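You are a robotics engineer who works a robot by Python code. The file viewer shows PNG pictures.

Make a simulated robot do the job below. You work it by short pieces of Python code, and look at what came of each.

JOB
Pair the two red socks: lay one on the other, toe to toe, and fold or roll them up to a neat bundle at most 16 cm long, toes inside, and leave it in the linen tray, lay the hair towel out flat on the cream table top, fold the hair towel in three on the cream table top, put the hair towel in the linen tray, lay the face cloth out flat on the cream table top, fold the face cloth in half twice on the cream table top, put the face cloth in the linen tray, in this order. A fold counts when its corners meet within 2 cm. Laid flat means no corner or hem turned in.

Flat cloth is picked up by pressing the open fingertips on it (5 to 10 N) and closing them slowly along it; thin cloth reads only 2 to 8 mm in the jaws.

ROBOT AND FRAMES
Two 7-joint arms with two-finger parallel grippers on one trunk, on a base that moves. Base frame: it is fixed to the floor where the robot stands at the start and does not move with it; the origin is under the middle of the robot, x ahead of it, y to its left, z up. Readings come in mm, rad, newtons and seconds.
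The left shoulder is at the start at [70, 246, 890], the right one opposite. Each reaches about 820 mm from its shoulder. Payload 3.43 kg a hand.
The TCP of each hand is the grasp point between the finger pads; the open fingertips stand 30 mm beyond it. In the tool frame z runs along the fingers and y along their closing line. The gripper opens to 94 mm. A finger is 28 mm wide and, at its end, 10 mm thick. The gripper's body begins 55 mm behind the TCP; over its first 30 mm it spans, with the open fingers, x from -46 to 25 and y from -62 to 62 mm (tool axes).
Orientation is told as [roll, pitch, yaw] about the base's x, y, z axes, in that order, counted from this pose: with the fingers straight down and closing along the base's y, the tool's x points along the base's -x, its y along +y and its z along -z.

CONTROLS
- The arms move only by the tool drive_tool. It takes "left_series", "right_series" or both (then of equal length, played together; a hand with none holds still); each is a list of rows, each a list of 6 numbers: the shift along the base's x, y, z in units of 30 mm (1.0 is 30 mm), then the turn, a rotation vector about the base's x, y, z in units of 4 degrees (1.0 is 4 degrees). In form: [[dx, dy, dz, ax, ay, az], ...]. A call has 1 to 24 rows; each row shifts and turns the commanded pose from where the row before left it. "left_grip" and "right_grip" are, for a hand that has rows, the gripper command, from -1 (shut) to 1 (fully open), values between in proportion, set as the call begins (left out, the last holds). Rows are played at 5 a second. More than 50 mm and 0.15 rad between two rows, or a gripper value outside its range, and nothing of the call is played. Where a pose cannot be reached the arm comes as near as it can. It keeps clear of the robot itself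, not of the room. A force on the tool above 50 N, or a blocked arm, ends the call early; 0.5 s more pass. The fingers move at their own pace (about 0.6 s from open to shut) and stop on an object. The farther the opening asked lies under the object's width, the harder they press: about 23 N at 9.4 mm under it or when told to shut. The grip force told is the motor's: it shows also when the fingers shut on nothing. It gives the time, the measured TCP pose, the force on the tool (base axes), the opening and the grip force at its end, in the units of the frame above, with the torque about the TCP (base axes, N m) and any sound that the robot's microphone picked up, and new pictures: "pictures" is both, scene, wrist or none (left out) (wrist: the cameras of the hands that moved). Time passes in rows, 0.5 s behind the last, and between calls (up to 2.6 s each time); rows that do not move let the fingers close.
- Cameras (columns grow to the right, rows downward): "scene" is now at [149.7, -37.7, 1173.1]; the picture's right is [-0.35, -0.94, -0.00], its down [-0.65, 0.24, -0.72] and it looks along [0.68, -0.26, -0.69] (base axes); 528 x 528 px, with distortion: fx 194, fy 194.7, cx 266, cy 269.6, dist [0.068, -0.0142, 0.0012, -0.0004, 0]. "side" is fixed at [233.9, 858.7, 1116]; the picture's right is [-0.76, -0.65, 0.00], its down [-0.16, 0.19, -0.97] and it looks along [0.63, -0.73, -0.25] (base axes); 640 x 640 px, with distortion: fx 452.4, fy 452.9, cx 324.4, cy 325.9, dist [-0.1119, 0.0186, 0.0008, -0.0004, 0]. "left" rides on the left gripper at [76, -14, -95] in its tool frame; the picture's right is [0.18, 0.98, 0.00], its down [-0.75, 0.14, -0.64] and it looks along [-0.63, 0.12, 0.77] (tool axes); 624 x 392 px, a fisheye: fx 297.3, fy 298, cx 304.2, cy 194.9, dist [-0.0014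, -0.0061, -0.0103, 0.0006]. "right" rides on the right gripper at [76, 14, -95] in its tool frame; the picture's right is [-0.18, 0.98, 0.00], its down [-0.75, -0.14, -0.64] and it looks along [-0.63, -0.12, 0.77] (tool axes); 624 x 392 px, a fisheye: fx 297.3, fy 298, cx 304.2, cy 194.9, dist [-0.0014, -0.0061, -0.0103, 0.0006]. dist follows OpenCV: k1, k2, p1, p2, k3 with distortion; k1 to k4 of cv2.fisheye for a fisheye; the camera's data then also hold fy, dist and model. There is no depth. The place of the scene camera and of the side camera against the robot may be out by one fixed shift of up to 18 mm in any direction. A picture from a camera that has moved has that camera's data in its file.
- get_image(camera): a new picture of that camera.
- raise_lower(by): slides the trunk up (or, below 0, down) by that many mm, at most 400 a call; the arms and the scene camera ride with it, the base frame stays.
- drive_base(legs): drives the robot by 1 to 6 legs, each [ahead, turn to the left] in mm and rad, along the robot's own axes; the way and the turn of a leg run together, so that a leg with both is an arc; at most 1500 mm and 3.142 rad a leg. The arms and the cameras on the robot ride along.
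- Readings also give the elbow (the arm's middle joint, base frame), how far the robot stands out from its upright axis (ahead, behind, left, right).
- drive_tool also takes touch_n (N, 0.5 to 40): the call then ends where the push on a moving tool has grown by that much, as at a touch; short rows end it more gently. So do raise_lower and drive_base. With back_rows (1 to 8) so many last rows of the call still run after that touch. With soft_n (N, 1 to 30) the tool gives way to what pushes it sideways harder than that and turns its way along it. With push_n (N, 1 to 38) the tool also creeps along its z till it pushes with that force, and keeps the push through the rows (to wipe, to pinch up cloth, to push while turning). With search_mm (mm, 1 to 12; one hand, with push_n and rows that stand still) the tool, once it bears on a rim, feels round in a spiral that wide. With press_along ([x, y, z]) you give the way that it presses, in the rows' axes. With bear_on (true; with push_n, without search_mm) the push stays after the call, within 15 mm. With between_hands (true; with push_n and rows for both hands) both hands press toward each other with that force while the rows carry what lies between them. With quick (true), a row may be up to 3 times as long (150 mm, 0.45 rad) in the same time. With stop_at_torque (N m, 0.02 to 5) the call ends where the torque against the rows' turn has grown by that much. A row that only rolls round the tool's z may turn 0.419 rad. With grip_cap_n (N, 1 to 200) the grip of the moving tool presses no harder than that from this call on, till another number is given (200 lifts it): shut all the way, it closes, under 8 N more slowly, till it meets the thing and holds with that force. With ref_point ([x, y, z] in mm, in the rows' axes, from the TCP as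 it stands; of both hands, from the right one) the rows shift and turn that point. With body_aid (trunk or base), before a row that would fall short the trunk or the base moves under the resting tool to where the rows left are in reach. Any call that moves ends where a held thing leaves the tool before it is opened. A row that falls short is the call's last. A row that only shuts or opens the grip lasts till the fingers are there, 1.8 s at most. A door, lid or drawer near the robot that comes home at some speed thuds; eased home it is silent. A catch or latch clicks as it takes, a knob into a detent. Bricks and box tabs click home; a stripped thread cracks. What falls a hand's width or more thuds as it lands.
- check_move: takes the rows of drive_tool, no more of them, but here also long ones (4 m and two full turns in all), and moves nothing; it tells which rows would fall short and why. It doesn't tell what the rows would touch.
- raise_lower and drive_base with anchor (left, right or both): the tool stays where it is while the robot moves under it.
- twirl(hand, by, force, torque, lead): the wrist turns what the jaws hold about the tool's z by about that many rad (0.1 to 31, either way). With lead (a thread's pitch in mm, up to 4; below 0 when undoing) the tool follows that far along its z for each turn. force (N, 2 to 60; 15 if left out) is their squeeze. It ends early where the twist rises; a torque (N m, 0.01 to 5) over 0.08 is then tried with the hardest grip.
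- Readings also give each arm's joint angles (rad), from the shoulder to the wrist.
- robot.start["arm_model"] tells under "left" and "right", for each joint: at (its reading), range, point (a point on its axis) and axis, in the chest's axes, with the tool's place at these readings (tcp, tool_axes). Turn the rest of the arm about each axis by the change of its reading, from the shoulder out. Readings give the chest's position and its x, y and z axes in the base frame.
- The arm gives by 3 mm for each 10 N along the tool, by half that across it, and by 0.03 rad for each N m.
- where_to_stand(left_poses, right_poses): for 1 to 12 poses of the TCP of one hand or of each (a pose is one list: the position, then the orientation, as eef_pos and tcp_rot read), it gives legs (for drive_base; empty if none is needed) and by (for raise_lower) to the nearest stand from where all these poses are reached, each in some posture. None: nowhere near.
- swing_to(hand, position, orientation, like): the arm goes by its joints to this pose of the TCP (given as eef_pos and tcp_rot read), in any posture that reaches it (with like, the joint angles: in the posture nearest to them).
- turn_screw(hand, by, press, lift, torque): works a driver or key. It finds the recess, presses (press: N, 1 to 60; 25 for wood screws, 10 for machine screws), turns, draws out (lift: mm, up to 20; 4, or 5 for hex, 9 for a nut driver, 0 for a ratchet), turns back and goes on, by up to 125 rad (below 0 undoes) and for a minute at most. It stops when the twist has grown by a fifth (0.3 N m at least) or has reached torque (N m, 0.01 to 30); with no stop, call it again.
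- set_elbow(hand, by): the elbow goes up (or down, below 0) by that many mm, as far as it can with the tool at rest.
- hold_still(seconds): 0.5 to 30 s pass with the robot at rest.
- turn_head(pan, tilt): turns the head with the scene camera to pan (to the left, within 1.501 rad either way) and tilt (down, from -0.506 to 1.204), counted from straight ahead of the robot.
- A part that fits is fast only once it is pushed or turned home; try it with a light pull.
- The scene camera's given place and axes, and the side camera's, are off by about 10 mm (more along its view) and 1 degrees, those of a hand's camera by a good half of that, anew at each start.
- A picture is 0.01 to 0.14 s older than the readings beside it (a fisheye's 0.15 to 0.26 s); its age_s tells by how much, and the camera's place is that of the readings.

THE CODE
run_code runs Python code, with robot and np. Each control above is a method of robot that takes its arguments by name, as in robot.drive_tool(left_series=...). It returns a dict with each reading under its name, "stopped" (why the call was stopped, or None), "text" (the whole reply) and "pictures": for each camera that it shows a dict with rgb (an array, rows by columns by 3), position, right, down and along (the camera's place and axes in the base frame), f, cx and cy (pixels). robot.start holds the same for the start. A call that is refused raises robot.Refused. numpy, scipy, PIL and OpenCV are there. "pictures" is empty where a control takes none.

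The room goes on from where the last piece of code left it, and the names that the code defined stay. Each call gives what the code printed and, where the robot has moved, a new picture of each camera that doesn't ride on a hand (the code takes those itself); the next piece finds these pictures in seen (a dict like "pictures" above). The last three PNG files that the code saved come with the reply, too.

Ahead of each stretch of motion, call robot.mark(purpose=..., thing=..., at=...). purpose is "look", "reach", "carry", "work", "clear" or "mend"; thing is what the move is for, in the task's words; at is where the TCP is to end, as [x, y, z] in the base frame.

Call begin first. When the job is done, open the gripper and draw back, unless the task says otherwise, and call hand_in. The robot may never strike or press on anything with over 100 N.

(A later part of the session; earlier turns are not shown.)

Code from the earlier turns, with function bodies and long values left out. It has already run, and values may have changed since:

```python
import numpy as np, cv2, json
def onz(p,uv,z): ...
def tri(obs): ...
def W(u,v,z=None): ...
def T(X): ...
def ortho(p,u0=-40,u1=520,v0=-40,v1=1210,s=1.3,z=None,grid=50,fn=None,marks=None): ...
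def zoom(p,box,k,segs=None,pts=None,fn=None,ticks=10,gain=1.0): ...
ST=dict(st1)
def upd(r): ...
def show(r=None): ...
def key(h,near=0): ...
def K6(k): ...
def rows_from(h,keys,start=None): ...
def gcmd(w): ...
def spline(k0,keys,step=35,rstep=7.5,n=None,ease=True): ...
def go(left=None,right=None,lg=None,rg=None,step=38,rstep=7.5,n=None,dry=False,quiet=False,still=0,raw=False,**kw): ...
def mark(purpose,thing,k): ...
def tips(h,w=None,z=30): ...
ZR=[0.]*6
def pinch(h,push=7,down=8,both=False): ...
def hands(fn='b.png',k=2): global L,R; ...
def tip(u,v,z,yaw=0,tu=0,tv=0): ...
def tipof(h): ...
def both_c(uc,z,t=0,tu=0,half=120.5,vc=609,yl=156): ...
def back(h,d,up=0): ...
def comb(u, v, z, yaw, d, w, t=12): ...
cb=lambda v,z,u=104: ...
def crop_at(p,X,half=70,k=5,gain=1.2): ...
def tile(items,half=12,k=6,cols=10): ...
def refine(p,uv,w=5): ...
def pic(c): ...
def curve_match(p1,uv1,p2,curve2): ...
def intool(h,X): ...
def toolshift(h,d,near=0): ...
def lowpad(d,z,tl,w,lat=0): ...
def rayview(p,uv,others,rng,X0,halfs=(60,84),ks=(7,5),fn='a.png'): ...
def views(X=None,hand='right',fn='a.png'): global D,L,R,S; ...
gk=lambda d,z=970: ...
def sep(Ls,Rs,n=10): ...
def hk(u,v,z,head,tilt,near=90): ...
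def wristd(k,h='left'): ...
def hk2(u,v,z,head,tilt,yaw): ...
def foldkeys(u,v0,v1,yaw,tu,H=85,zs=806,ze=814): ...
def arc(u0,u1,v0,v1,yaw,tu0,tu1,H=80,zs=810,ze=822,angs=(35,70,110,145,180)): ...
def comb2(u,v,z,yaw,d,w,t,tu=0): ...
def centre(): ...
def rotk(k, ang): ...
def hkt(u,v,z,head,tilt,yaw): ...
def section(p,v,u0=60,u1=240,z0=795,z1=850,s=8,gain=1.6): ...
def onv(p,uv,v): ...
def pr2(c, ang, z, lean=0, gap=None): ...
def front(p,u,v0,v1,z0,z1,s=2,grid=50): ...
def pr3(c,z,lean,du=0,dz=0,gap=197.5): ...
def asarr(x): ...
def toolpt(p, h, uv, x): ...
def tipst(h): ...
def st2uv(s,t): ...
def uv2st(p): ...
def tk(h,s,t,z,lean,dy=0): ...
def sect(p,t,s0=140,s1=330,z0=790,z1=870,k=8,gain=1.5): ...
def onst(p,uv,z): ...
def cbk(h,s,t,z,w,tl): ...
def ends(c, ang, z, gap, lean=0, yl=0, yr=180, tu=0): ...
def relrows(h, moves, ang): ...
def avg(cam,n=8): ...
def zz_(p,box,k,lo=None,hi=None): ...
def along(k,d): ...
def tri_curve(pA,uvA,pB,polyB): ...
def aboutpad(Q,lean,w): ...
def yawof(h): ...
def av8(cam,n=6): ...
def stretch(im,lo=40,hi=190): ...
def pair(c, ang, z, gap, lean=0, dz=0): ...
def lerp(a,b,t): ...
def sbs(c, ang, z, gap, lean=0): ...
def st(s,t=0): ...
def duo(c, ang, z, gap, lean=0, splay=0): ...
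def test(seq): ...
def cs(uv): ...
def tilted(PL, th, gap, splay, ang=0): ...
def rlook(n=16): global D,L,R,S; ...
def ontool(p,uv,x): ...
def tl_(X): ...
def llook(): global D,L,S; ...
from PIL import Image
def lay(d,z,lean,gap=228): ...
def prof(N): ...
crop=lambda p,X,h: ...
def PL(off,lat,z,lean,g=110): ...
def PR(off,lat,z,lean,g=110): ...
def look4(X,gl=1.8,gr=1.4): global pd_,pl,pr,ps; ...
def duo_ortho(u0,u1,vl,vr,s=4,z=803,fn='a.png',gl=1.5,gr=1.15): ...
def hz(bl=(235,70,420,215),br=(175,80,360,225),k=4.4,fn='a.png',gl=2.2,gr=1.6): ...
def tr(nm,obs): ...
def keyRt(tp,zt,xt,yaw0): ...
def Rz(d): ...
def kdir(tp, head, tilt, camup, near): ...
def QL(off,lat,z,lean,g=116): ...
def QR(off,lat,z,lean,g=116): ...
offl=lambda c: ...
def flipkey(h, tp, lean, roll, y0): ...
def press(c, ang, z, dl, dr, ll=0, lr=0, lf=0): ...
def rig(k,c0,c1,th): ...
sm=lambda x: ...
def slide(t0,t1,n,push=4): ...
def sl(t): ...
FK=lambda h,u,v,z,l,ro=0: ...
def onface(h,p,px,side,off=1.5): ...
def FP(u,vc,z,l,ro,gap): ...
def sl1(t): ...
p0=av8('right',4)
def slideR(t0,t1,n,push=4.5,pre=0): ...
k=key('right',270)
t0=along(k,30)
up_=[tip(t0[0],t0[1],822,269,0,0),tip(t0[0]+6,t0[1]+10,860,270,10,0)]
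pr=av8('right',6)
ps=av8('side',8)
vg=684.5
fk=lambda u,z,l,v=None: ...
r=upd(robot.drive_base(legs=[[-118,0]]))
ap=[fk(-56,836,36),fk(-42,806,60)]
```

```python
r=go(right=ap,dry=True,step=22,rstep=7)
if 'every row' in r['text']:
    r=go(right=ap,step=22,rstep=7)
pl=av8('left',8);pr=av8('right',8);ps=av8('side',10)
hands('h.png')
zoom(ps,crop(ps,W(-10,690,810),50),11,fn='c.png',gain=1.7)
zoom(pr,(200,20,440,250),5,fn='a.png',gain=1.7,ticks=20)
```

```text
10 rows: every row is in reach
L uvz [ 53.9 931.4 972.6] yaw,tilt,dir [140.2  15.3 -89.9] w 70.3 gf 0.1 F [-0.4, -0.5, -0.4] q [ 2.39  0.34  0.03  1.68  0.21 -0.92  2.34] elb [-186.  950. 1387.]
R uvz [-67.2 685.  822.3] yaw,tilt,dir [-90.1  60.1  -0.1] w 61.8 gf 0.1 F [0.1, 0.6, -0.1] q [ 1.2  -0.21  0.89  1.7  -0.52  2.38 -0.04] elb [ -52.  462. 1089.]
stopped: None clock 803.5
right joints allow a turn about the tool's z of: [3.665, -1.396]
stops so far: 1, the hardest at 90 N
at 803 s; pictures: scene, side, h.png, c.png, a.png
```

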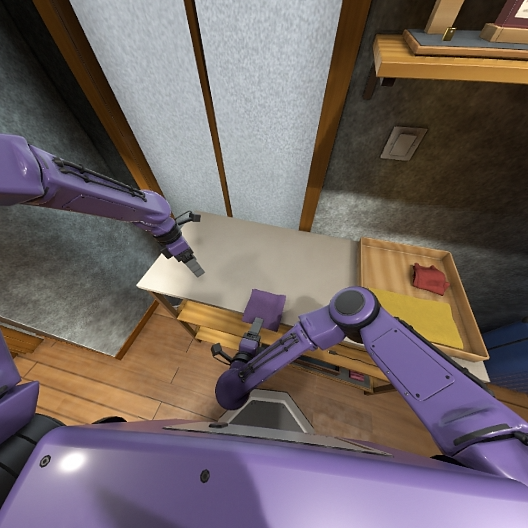

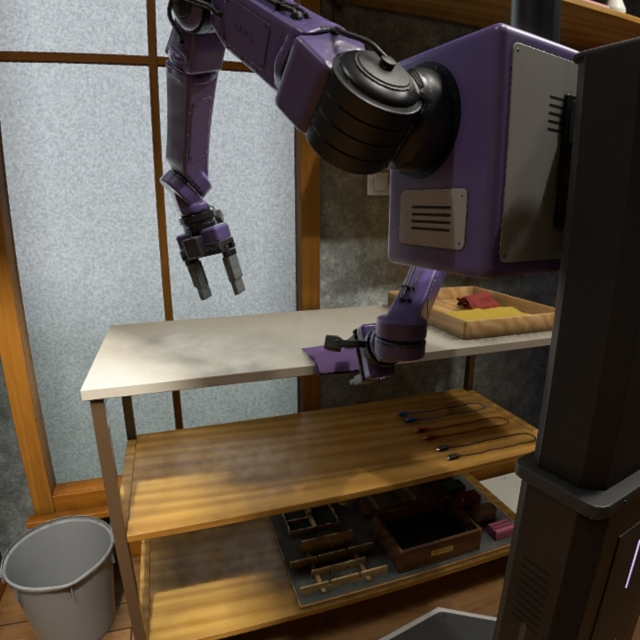

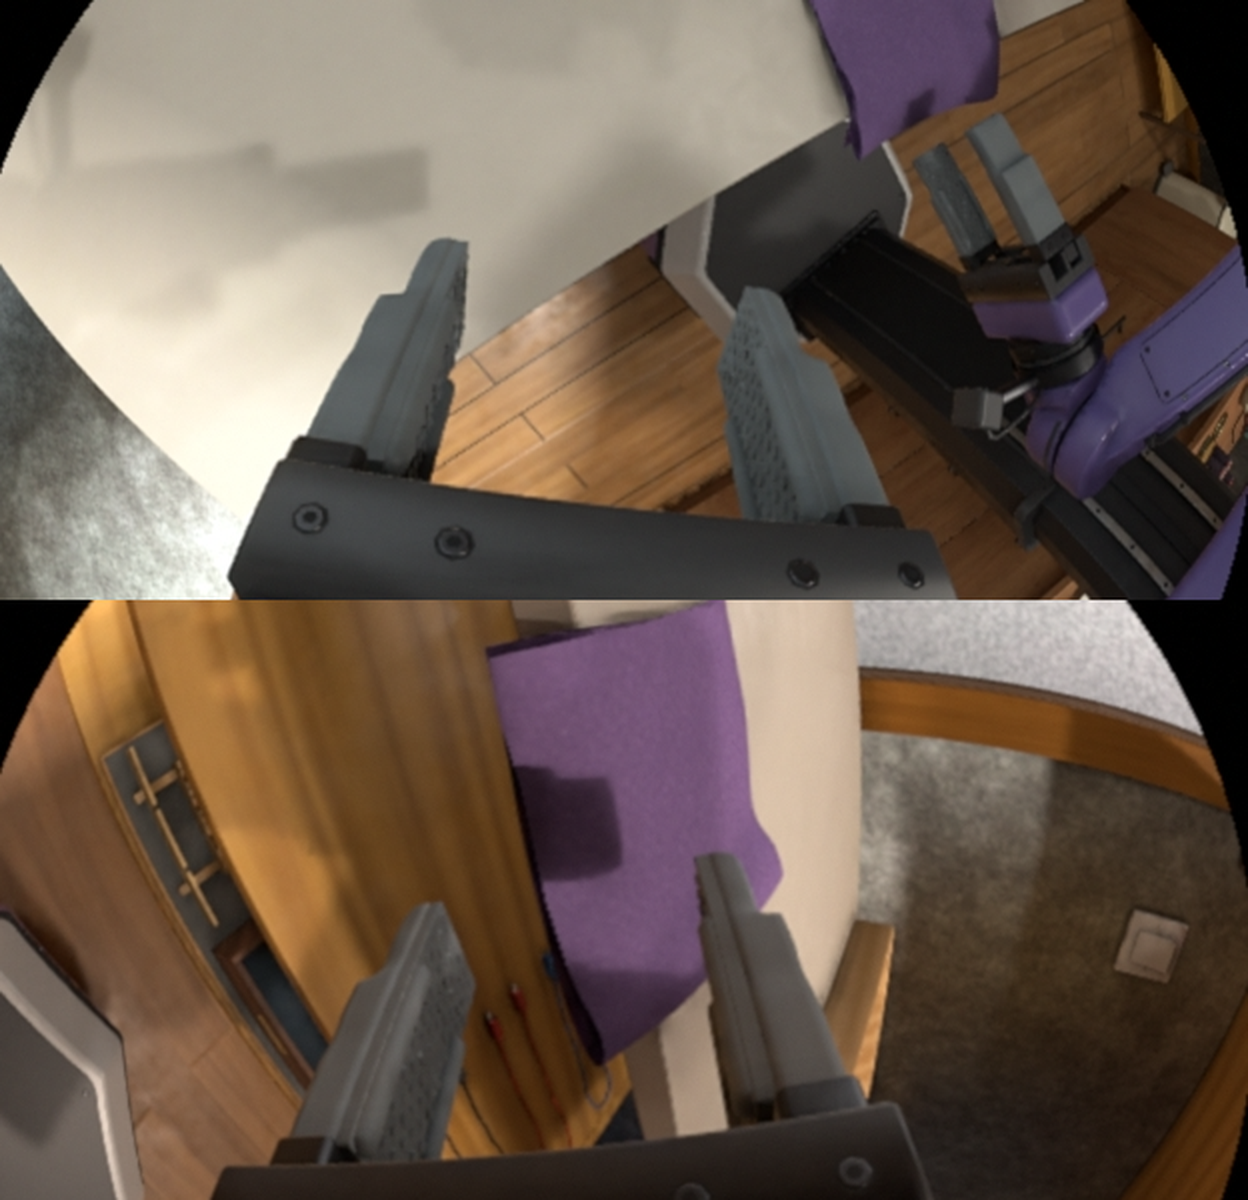

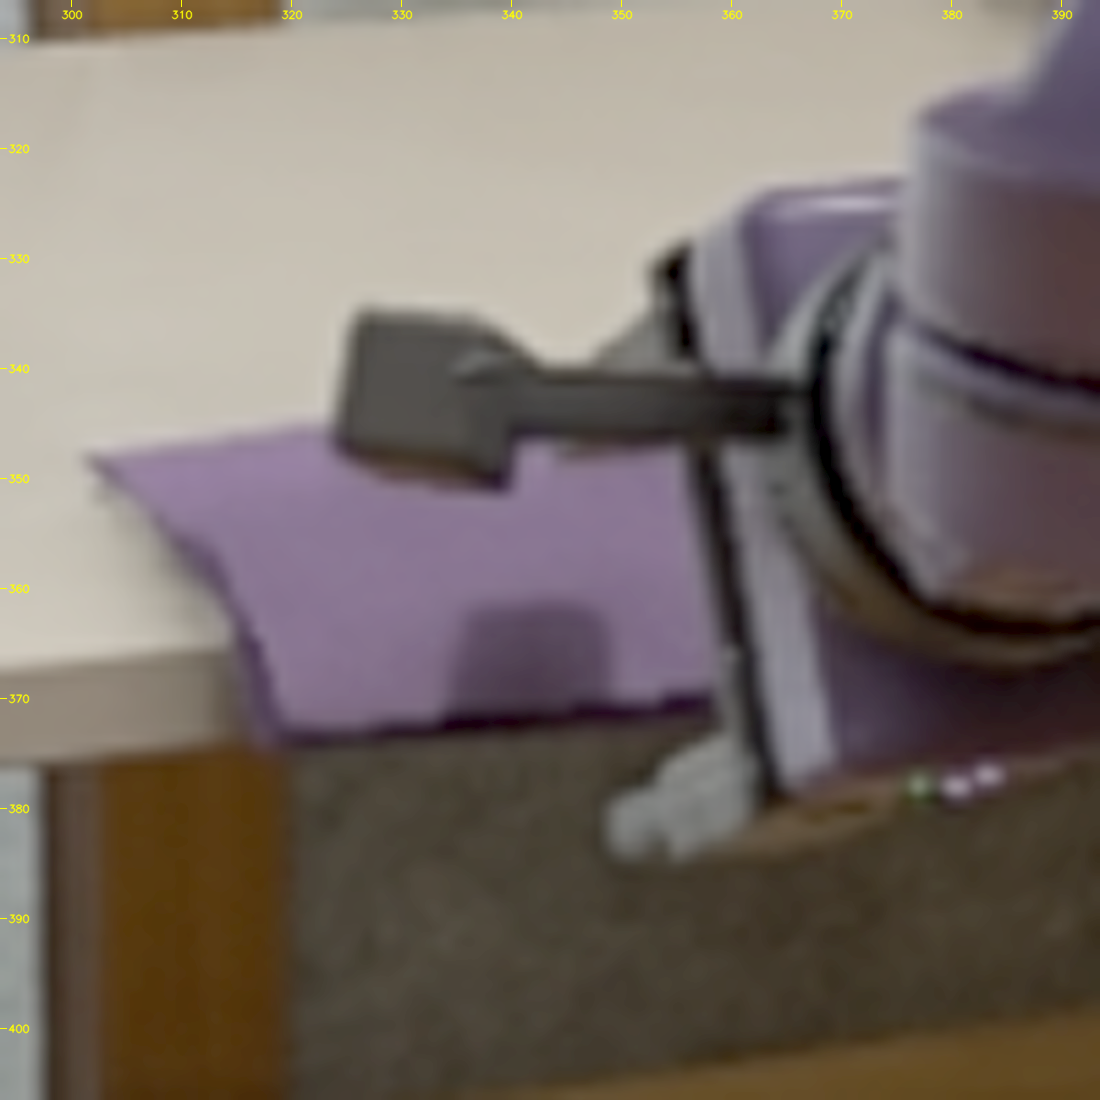

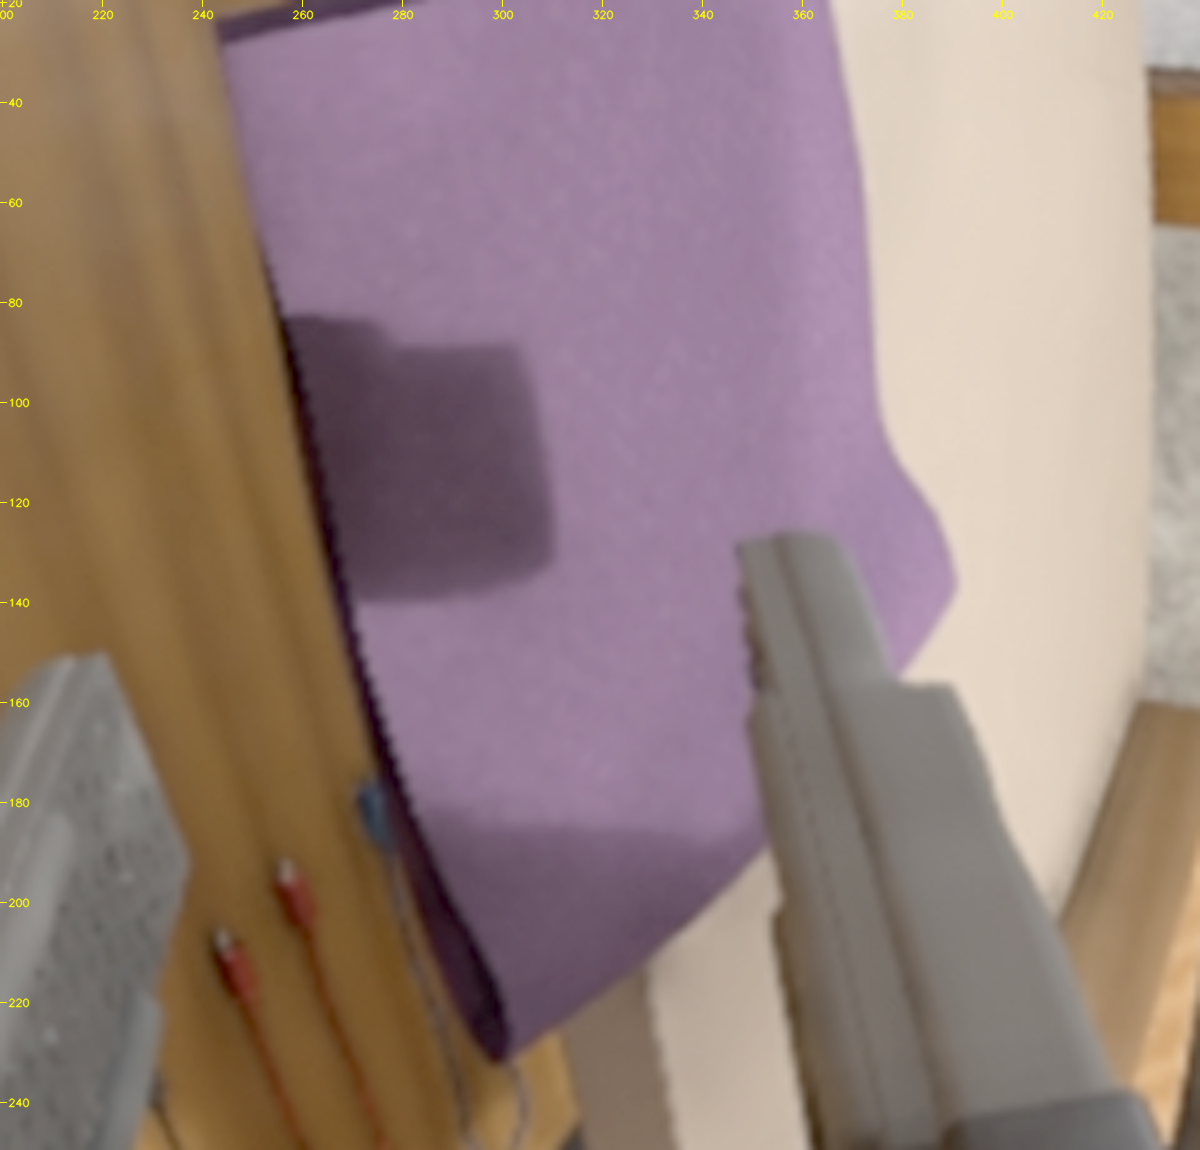

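```python
a_=tr('open end top',[(pr,(244,28)),(pl,(430,78.5))]);tr('open end low',[(pr,(243.5,23.5)),(pl,(423,71))]);b_=tr('double fold',[(pr,(300,231)),(pl,(497,48))])
print('table edge R',np.ravel(T(onz(pr,(329,215),800))).round(1),np.ravel(T(onz(pr,(335,250),800))).round(1),np.ravel(T(onz(pr,(285,4),800))).round(1),'L',np.ravel(T(onz(pl,(420,60.5),800))).round(1),np.ravel(T(onz(pl,(505,13),800))).round(1))
# the edge's middle: the point of the right camera's edge line whose v is 684.5, along left-camera edge pixels
for pR in ((265,122),(269,140),(273,155),(277,170)):
    best=min(((tri([(pr,pR),(pl,(x,np.interp(x,[430,445,470,485,497],[78.5,68,56,51.5,48])))])) for x in np.arange(432,496,0.5)),key=lambda q:sum(q[1]))
    print(pR,T(best[0]).round(1),np.round(best[1],1))
zoom(pl,(400,10,530,110),10,fn='a.png',gain=1.7)
```

```text
open end top [-29.3 750.6 793. ] [3.2 1.3]
open end low [-20.  752.  785.1] [2.9 1.2]
double fold [-37.2 626.5 798.2] [0.8 0.3]
table edge R [ -2.4 608.6 800. ] [ -3.1 567.  800. ] [ -3.3 758.1 800. ] L [5.000e-01 7.577e+02 8.000e+02] [  4.6 592.6 800. ]
(265, 122) [-30.3 700.9 789.7] [0.4 0.1]
(269, 140) [-31.1 689.8 789.6] [0.1 0. ]
(273, 155) [-31.6 680.3 789.7] [0.2 0.1]
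(277, 170) [-32.5 670.3 790.3] [0. 0.]
at 803 s; pictures: a.png
```

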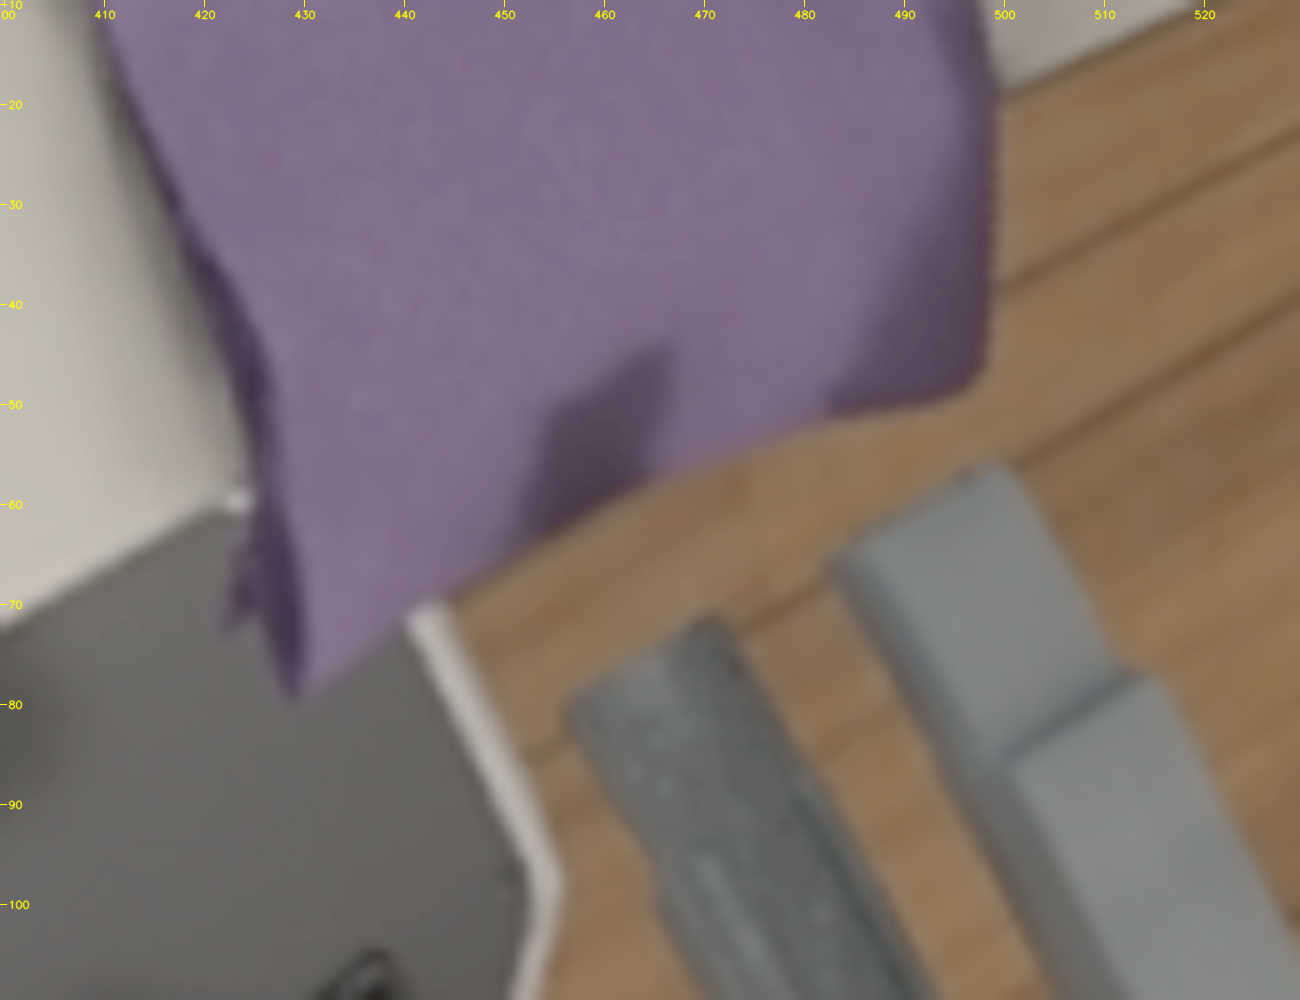

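```python
vg=686
ins=[fk(-24,798.5,60),fk(-2,797.5,60)]
r=go(right=ins,dry=True,step=11)
if 'every row' in r['text']:
    mark('reach','face cloth',fk(-13,805,60))
    r=go(right=ins,step=11,quiet=True);print(along(key('right',270),30).round(1),r['stopped'],ST['right_wrist_force'])
    if r['stopped'] is None: r=go(right=[fk(-3,809,60)],n=2,quiet=True)
    if r['stopped'] is None: r=go(right=[fk(-8,807.5,60)],rg=38,n=1,quiet=True)
    if r['stopped'] is None: r=go(right=[fk(-12.5,805,60)],rg=18,n=1)
print(along(key('right',270),30).round(1))
pl=av8('left',8);pr=av8('right',8);ps=av8('side',6)
zoom(pl,(400,0,530,110),10,fn='b.png',gain=1.7)
zoom(pr,(180,20,420,260),5,fn='a.png',gain=1.8,ticks=20)
```

```text
5 rows: every row is in reach
[-3.300e+00  6.860e+02  7.977e+02  2.698e+02  6.000e+01 -2.000e-01] None [-0.9, -0.6, -0.4]
L uvz [ 53.9 931.3 972.6] yaw,tilt,dir [140.2  15.3 -89.8] w 70.3 gf 0.1 F [-0.7, -0.1, 0.4] q [ 2.39  0.34  0.04  1.68  0.21 -0.91  2.33] elb [-187.  953. 1388.]
R uvz [-38.7 685.9 820.1] yaw,tilt,dir [-90.2  59.9  -0.2] w 18.0 gf 0.0 F [-0.5, 0.7, -0.3] q [ 1.18 -0.14  0.93  1.66 -0.52  2.28 -0.04] elb [ -45.  444. 1085.]
stopped: None clock 807.4
right joints allow a turn about the tool's z of: [3.665, -3.316]
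stops so far: 1, the hardest at 90 N
[-1.270e+01  6.858e+02  8.050e+02  2.698e+02  5.990e+01 -3.000e-01]
at 808 s; pictures: scene, side, b.png, a.png
```

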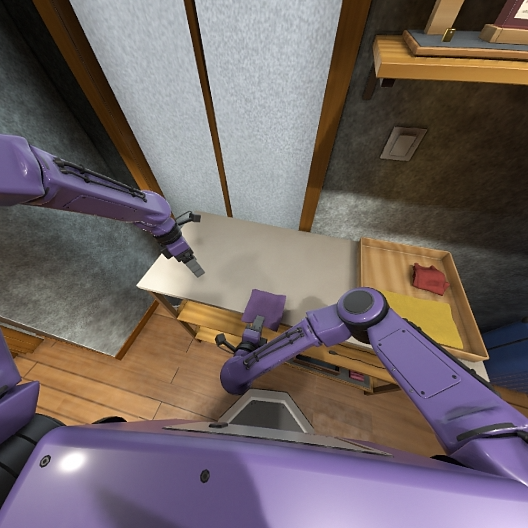

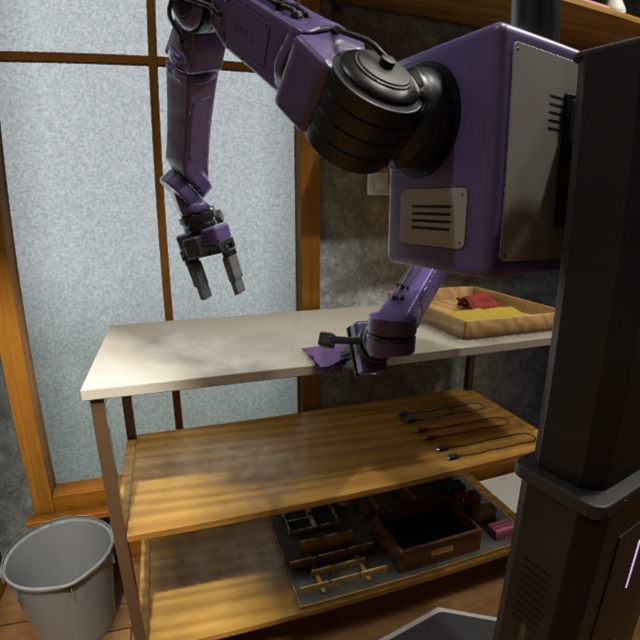

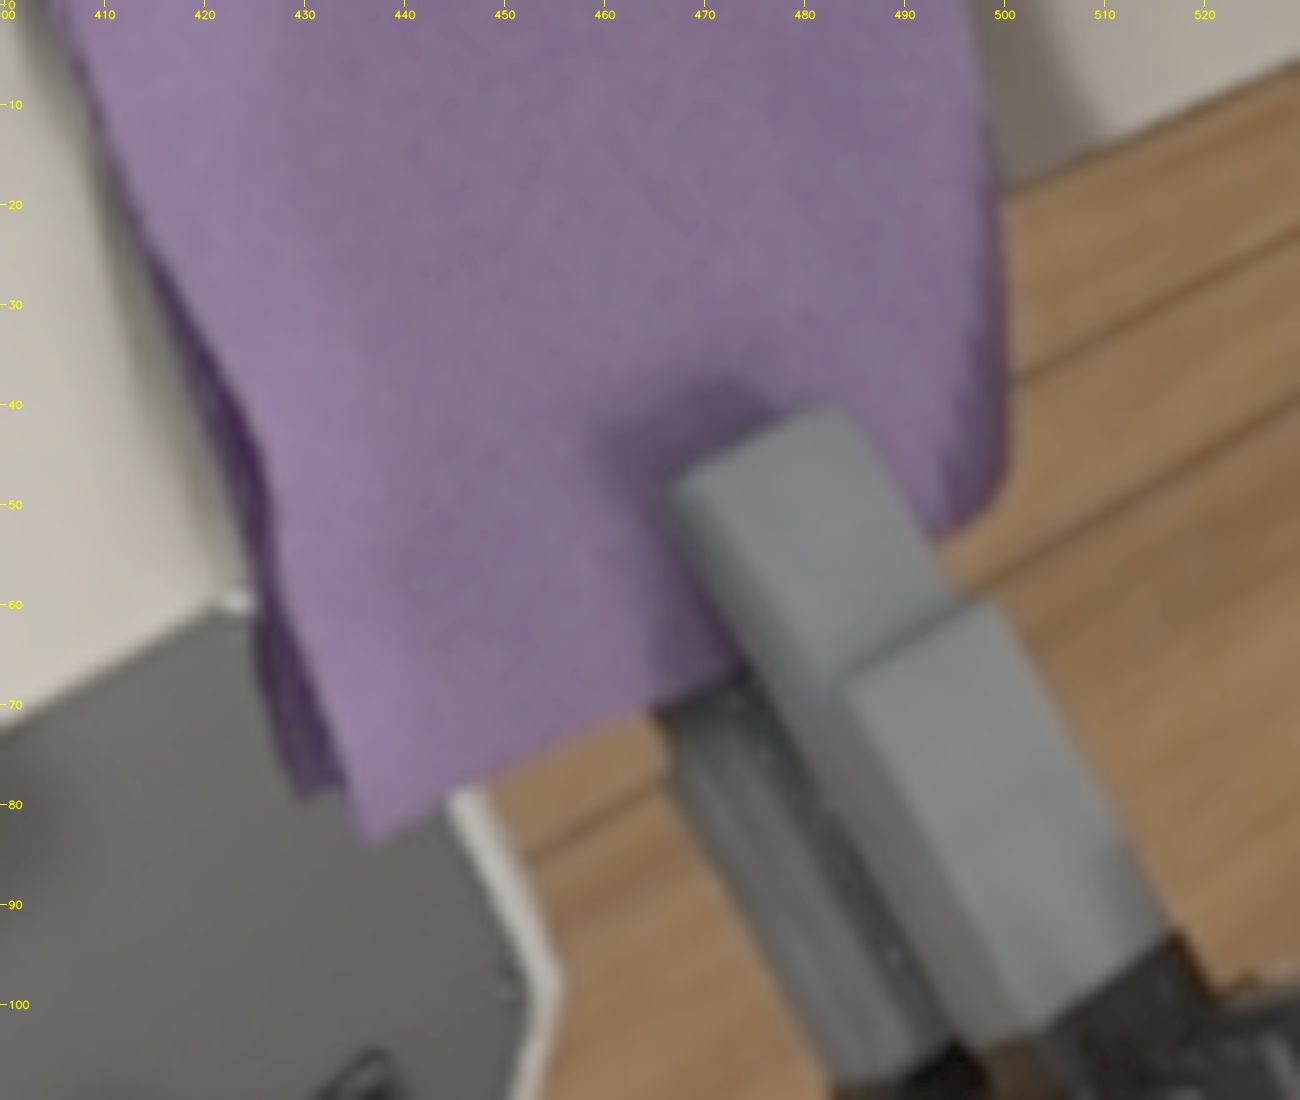

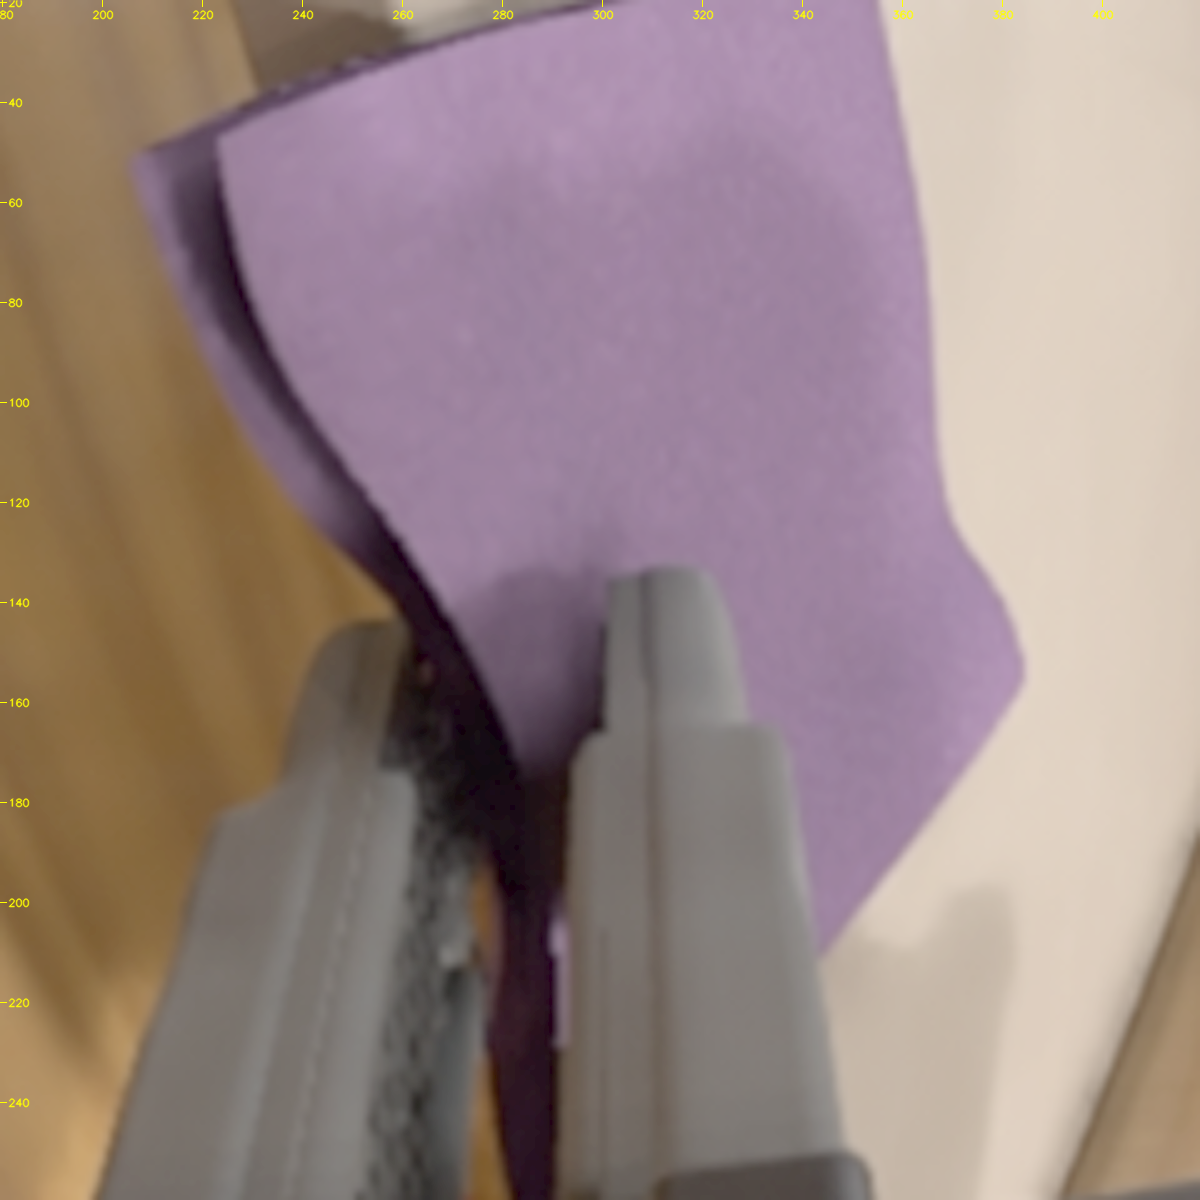

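```python
r=go(right=[fk(-14,805,60)],rg=9,n=1,quiet=True)
r=upd(robot.drive_tool(right_series=[ZR]*3,right_grip=-1,grip_cap_n=200));show(r)
ok=r['stopped'] is None and 1.0<ST['right_grip_width']<3.8 and ST['right_gripper_force']>10
lift=[fk(-10,822,58),fk(4,852,52),fk(30,888,43),fk(62,922,33),fk(92,950,24)]
if ok:
    r=go(right=lift,dry=True,step=18,rstep=5)
    if 'every row' in r['text']:
        mark('carry','face cloth',fk(293,818,35,264))
        r=go(right=lift,step=18,rstep=5)
pl=av8('left',6);pr=av8('right',6);ps=av8('side',10);pc=av8('scene',8)
hands('h.png')
zoom(ps,crop(ps,W(95,686,885),55),10,fn='c.png',gain=1.7)
zoom(pc,crop(pc,W(95,686,885),40),12,fn='b.png',gain=1.5)
```

```text
L uvz [ 53.6 931.2 972.7] yaw,tilt,dir [140.2  15.3 -89.5] w 70.3 gf 0.0 F [0.3, 0.4, 0.0] q [ 2.39  0.34  0.04  1.68  0.21 -0.91  2.33] elb [-187.  953. 1388.]
R uvz [-40.6 686.1 821.2] yaw,tilt,dir [-89.8  60.8   0.5] w 3.3 gf 18.1 F [0.4, -0.6, 3.9] q [ 1.19 -0.14  0.92  1.67 -0.54  2.28 -0.04] elb [ -49.  447. 1085.]
stopped: None clock 809.2
right joints allow a turn about the tool's z of: [3.665, -3.316]
stops so far: 1, the hardest at 90 N
14 rows: every row is in reach
L uvz [ 53.9 931.3 972.7] yaw,tilt,dir [140.3  15.2 -90.2] w 70.3 gf 0.1 F [-0.3, -0.7, 0.4] q [ 2.39  0.34  0.03  1.68  0.21 -0.92  2.33] elb [-187.  949. 1390.]
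R uvz [ 79.  687.  975.7] yaw,tilt,dir [-89.9  23.7  -0. ] w 2.4 gf 16.3 F [0.2, 0.0, 0.3] q [ 1.34  0.23  1.63  1.7   0.27  2.   -0.62] elb [  -5.  349. 1144.]
stopped: None clock 812.5
right joints allow a turn about the tool's z of: [4.538, -2.793]
stops so far: 1, the hardest at 90 N
at 813 s; pictures: scene, side, h.png, c.png, b.png
```

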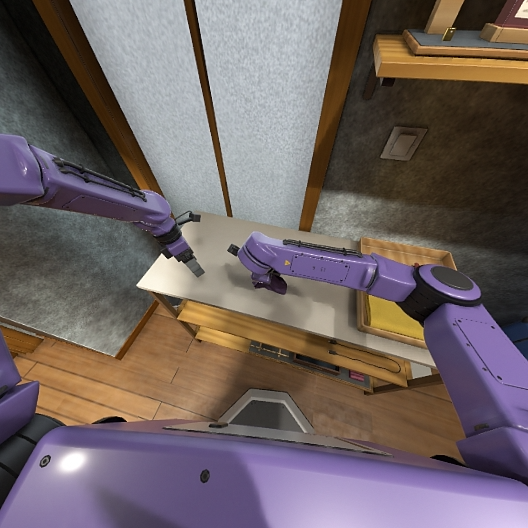

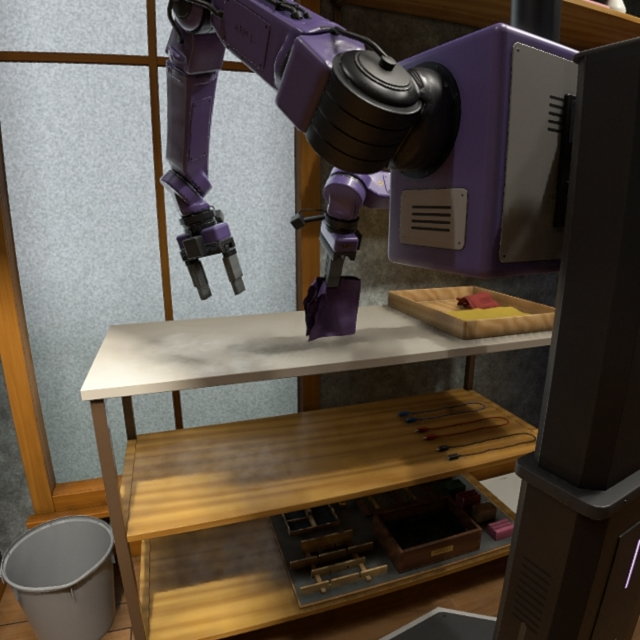

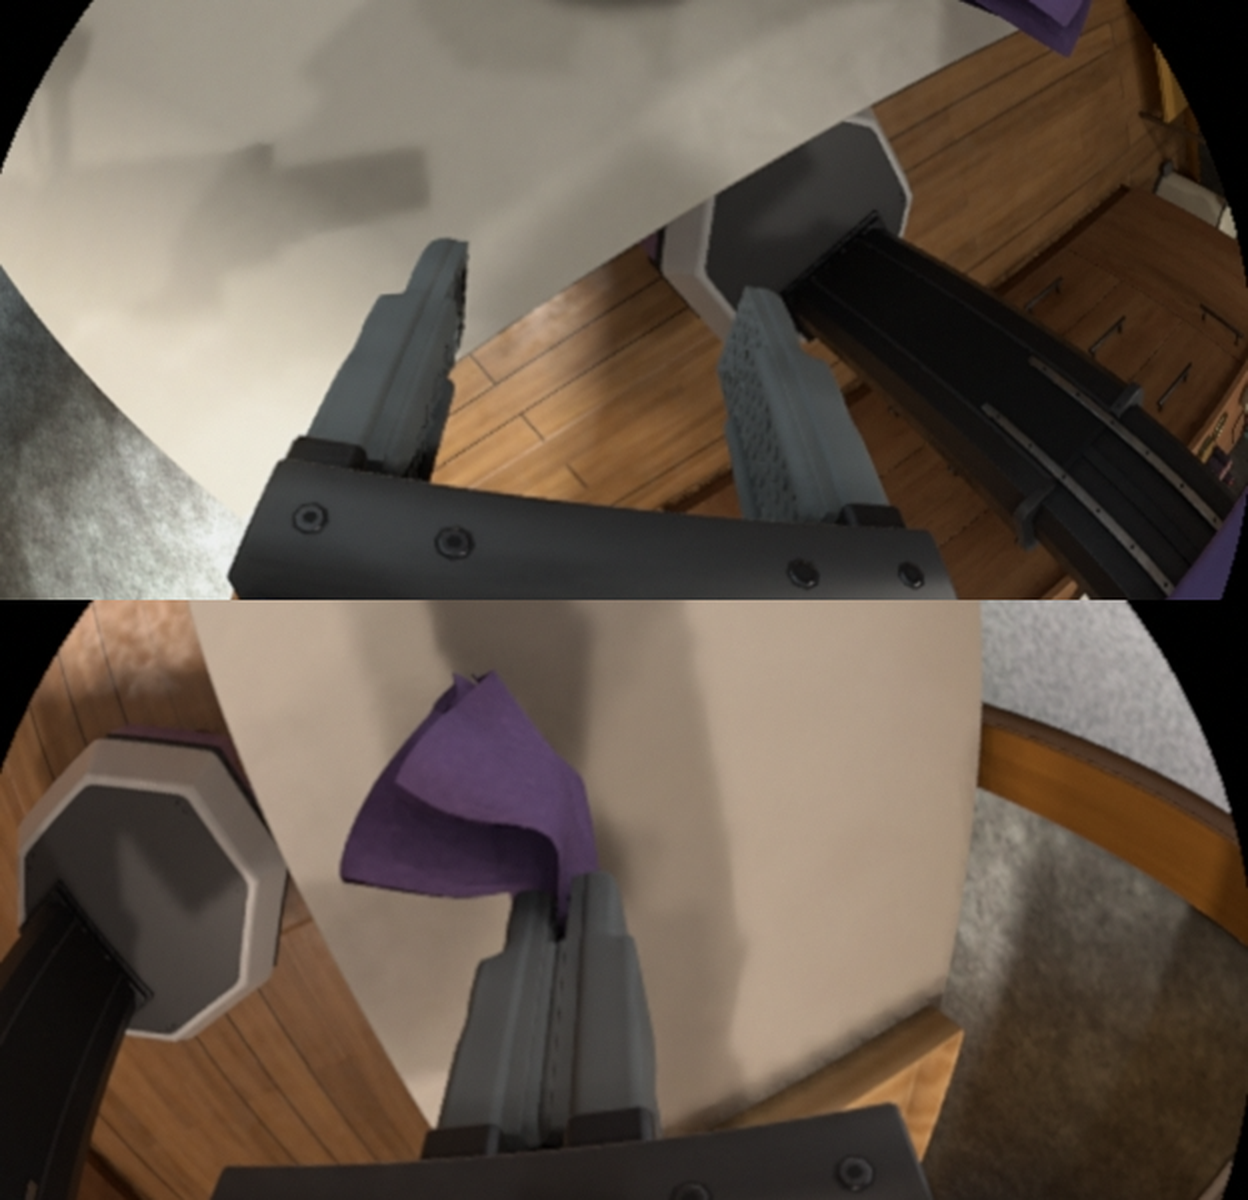

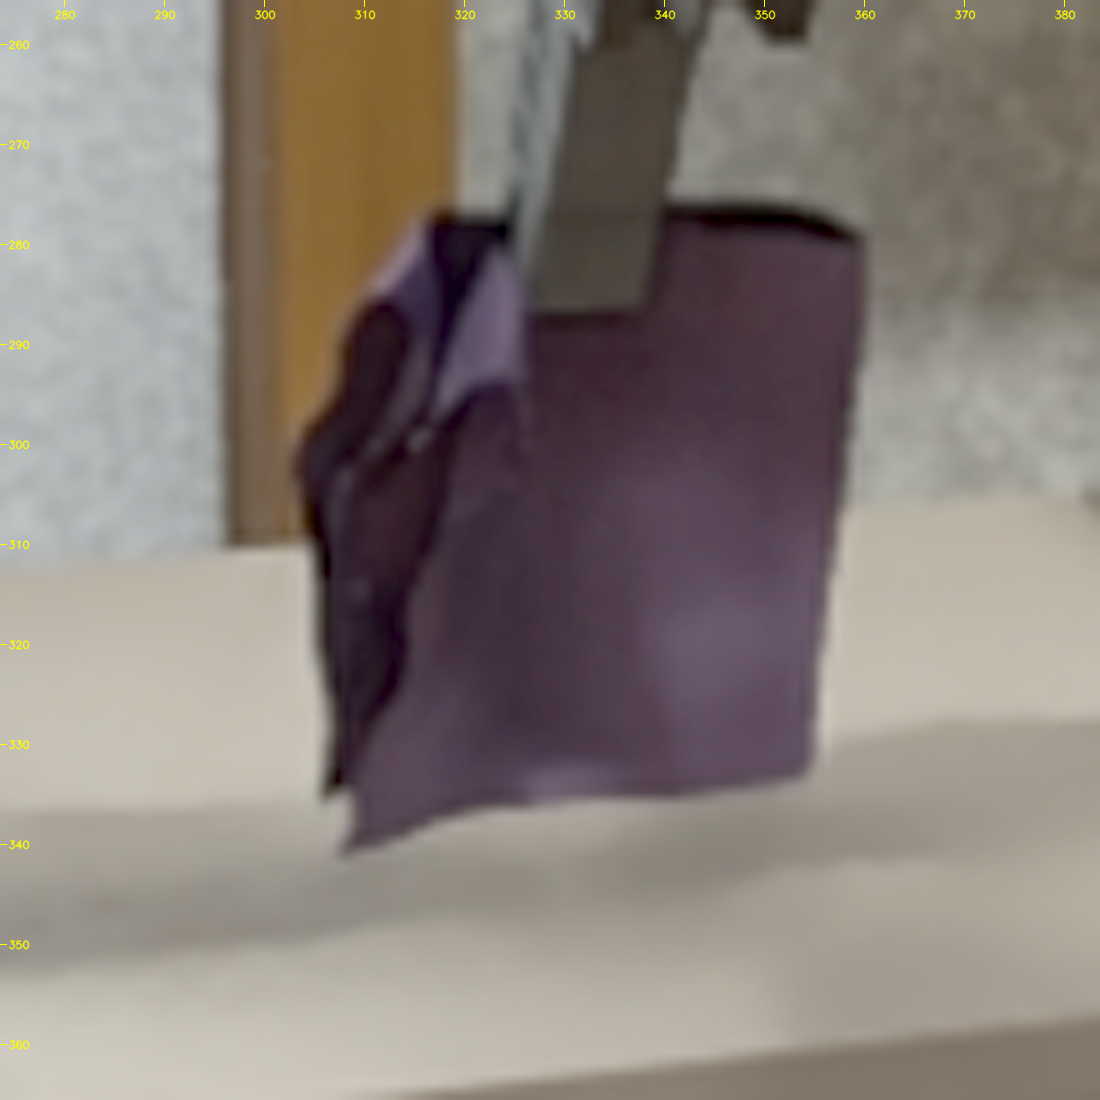

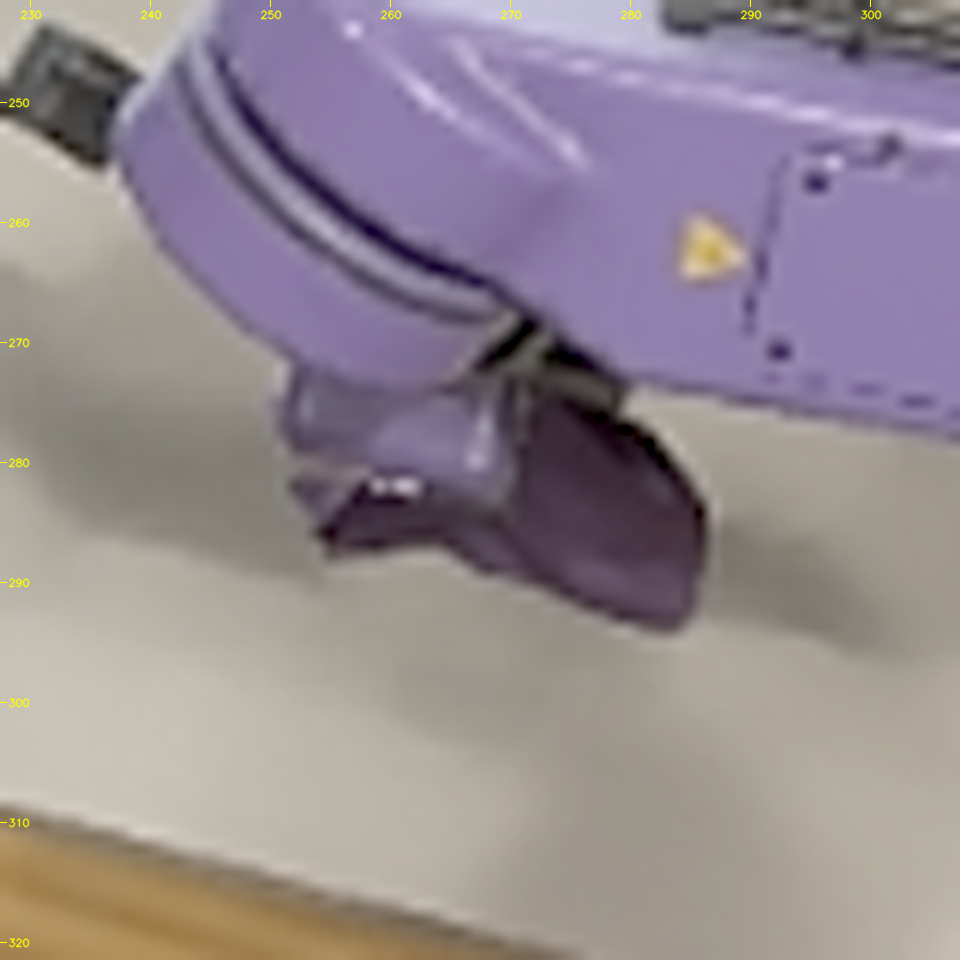

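```python
tr('B hem corner',[(pr,(246,36.5)),(ps,(306,335.5))]);tr('A hem corner',[(pr,(228,37)),(ps,(307.5,341))])
tr('A ear',[(pr,(171,139)),(ps,(324,296))]);tr('B ear',[(pr,(198,89)),(ps,(312,286))]);tr('2nd fold bottom',[(pc,(283,293.5)),(ps,(354.5,333))])
print(along(key('right',270),30).round(1))
cr=[fk(135,978,22,620),fk(230,992,21,480),fk(335,992,22,335),fk(388,975,24,275),fk(400,945,24,269)]
r=go(right=cr,dry=True,step=30,rstep=5)
sw=[fk(385,922,26,269),fk(350,892,29,268),fk(315,862,33,266),fk(285,838,36,263),fk(270,820,37,256)]
print(robot.check_move(right_series=rows_from('right',cr+sw))['text'][:300])
ortho(pc,30,470,10,380,2.4,808,fn='a.png',grid=50)
```

```text
B hem corner [113.  735.3 828.2] [0.5 0.2]
A hem corner [100.  737.1 819. ] [2.1 0.8]
A ear [ 43.2 714.5 931.1] [2.2 0.5]
B ear [ 63.6 735.4 949.4] [0.6 0.1]
2nd fold bottom [ 93.9 627.1 830.4] [0.8 1.2]
[ 91.  687.  948.2 270.1  23.7  -0. ]
21 rows: every row is in reach
every row is in reach
at 813 s; pictures: scene, side, a.png
```

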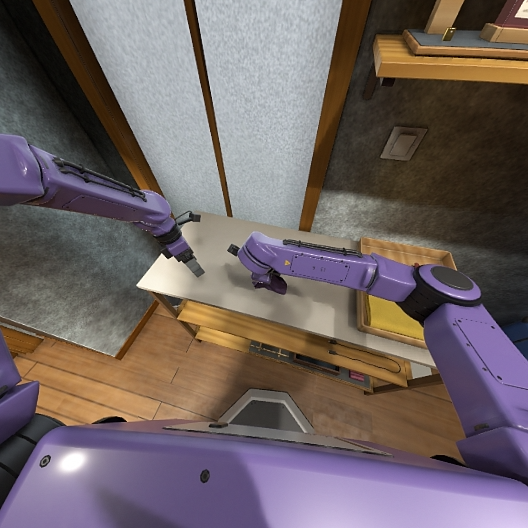

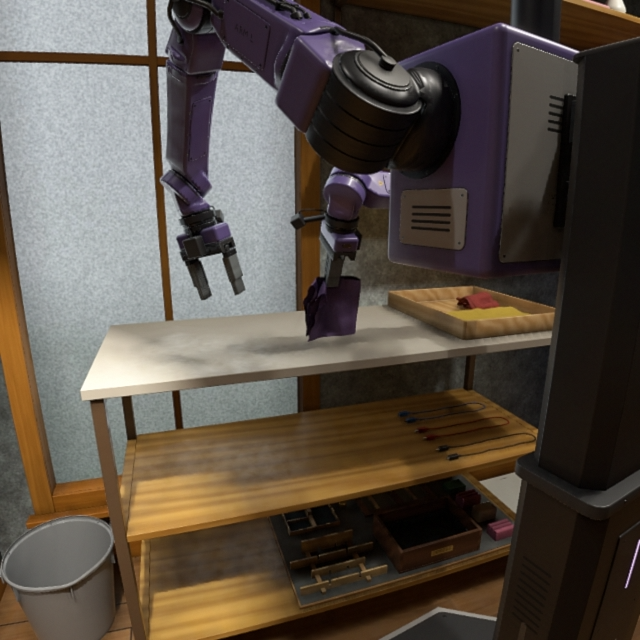

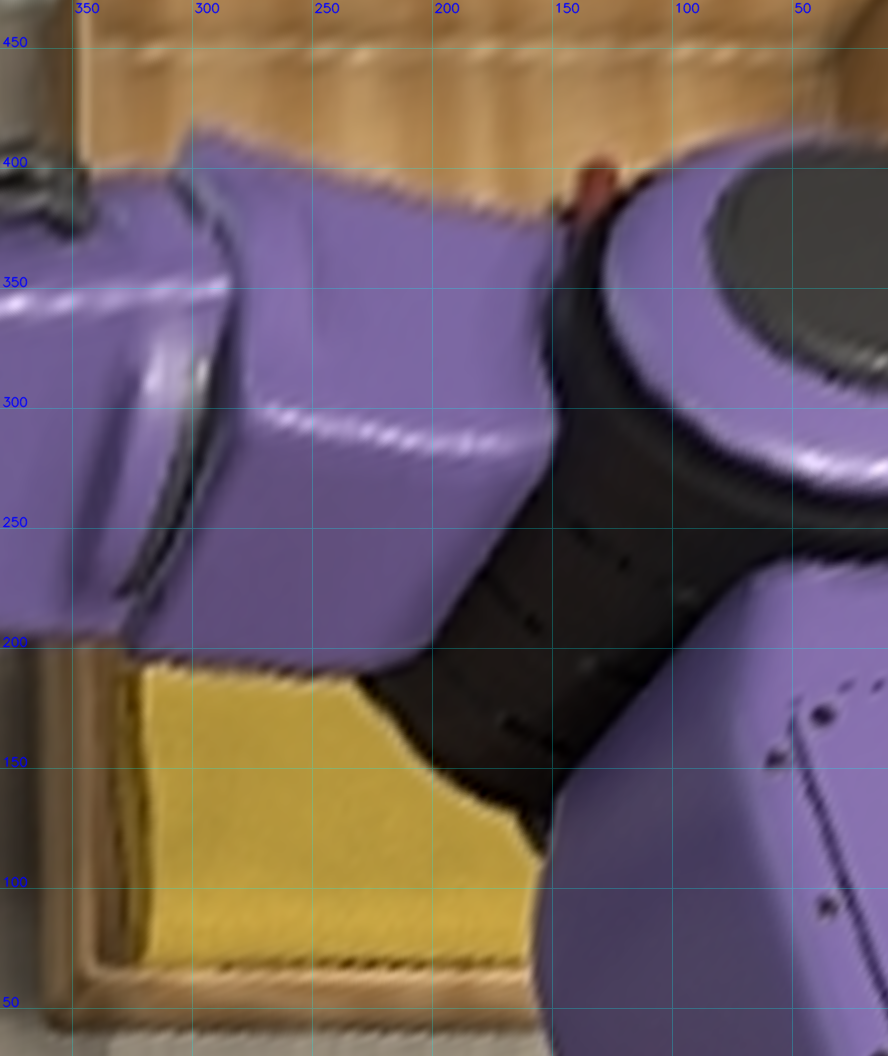

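```python
r=go(right=cr,step=30,rstep=5)
pr=av8('right',6);ps=av8('side',10);pc=av8('scene',8)
Image.fromarray(pr['rgb']).resize((1248,784),Image.LANCZOS).save('h.png')
zoom(ps,crop(ps,W(400,269,880),45),12,fn='c.png',gain=1.7)
zoom(pc,crop(pc,W(350,269,850),50),10,fn='b.png',gain=1.4)
```

```text
L uvz [ 54.2 931.1 972.6] yaw,tilt,dir [140.3  15.2 -90.2] w 70.3 gf 0.1 F [0.2, -0.2, 0.5] q [ 2.4   0.34  0.03  1.68  0.21 -0.92  2.34] elb [-190.  952. 1385.]
R uvz [388.5 266.6 972.8] yaw,tilt,dir [-90.1  23.7  -0.2] w 2.4 gf 16.7 F [0.4, 0.7, -0.2] q [ 1.34  0.66  1.9   0.72  0.83  1.36 -1.72] elb [ -22.  229. 1160.]
stopped: None clock 817.8
right joints allow a turn about the tool's z of: [4.887, -1.222]
stops so far: 1, the hardest at 90 N
at 818 s; pictures: scene, side, h.png, c.png, b.png
```

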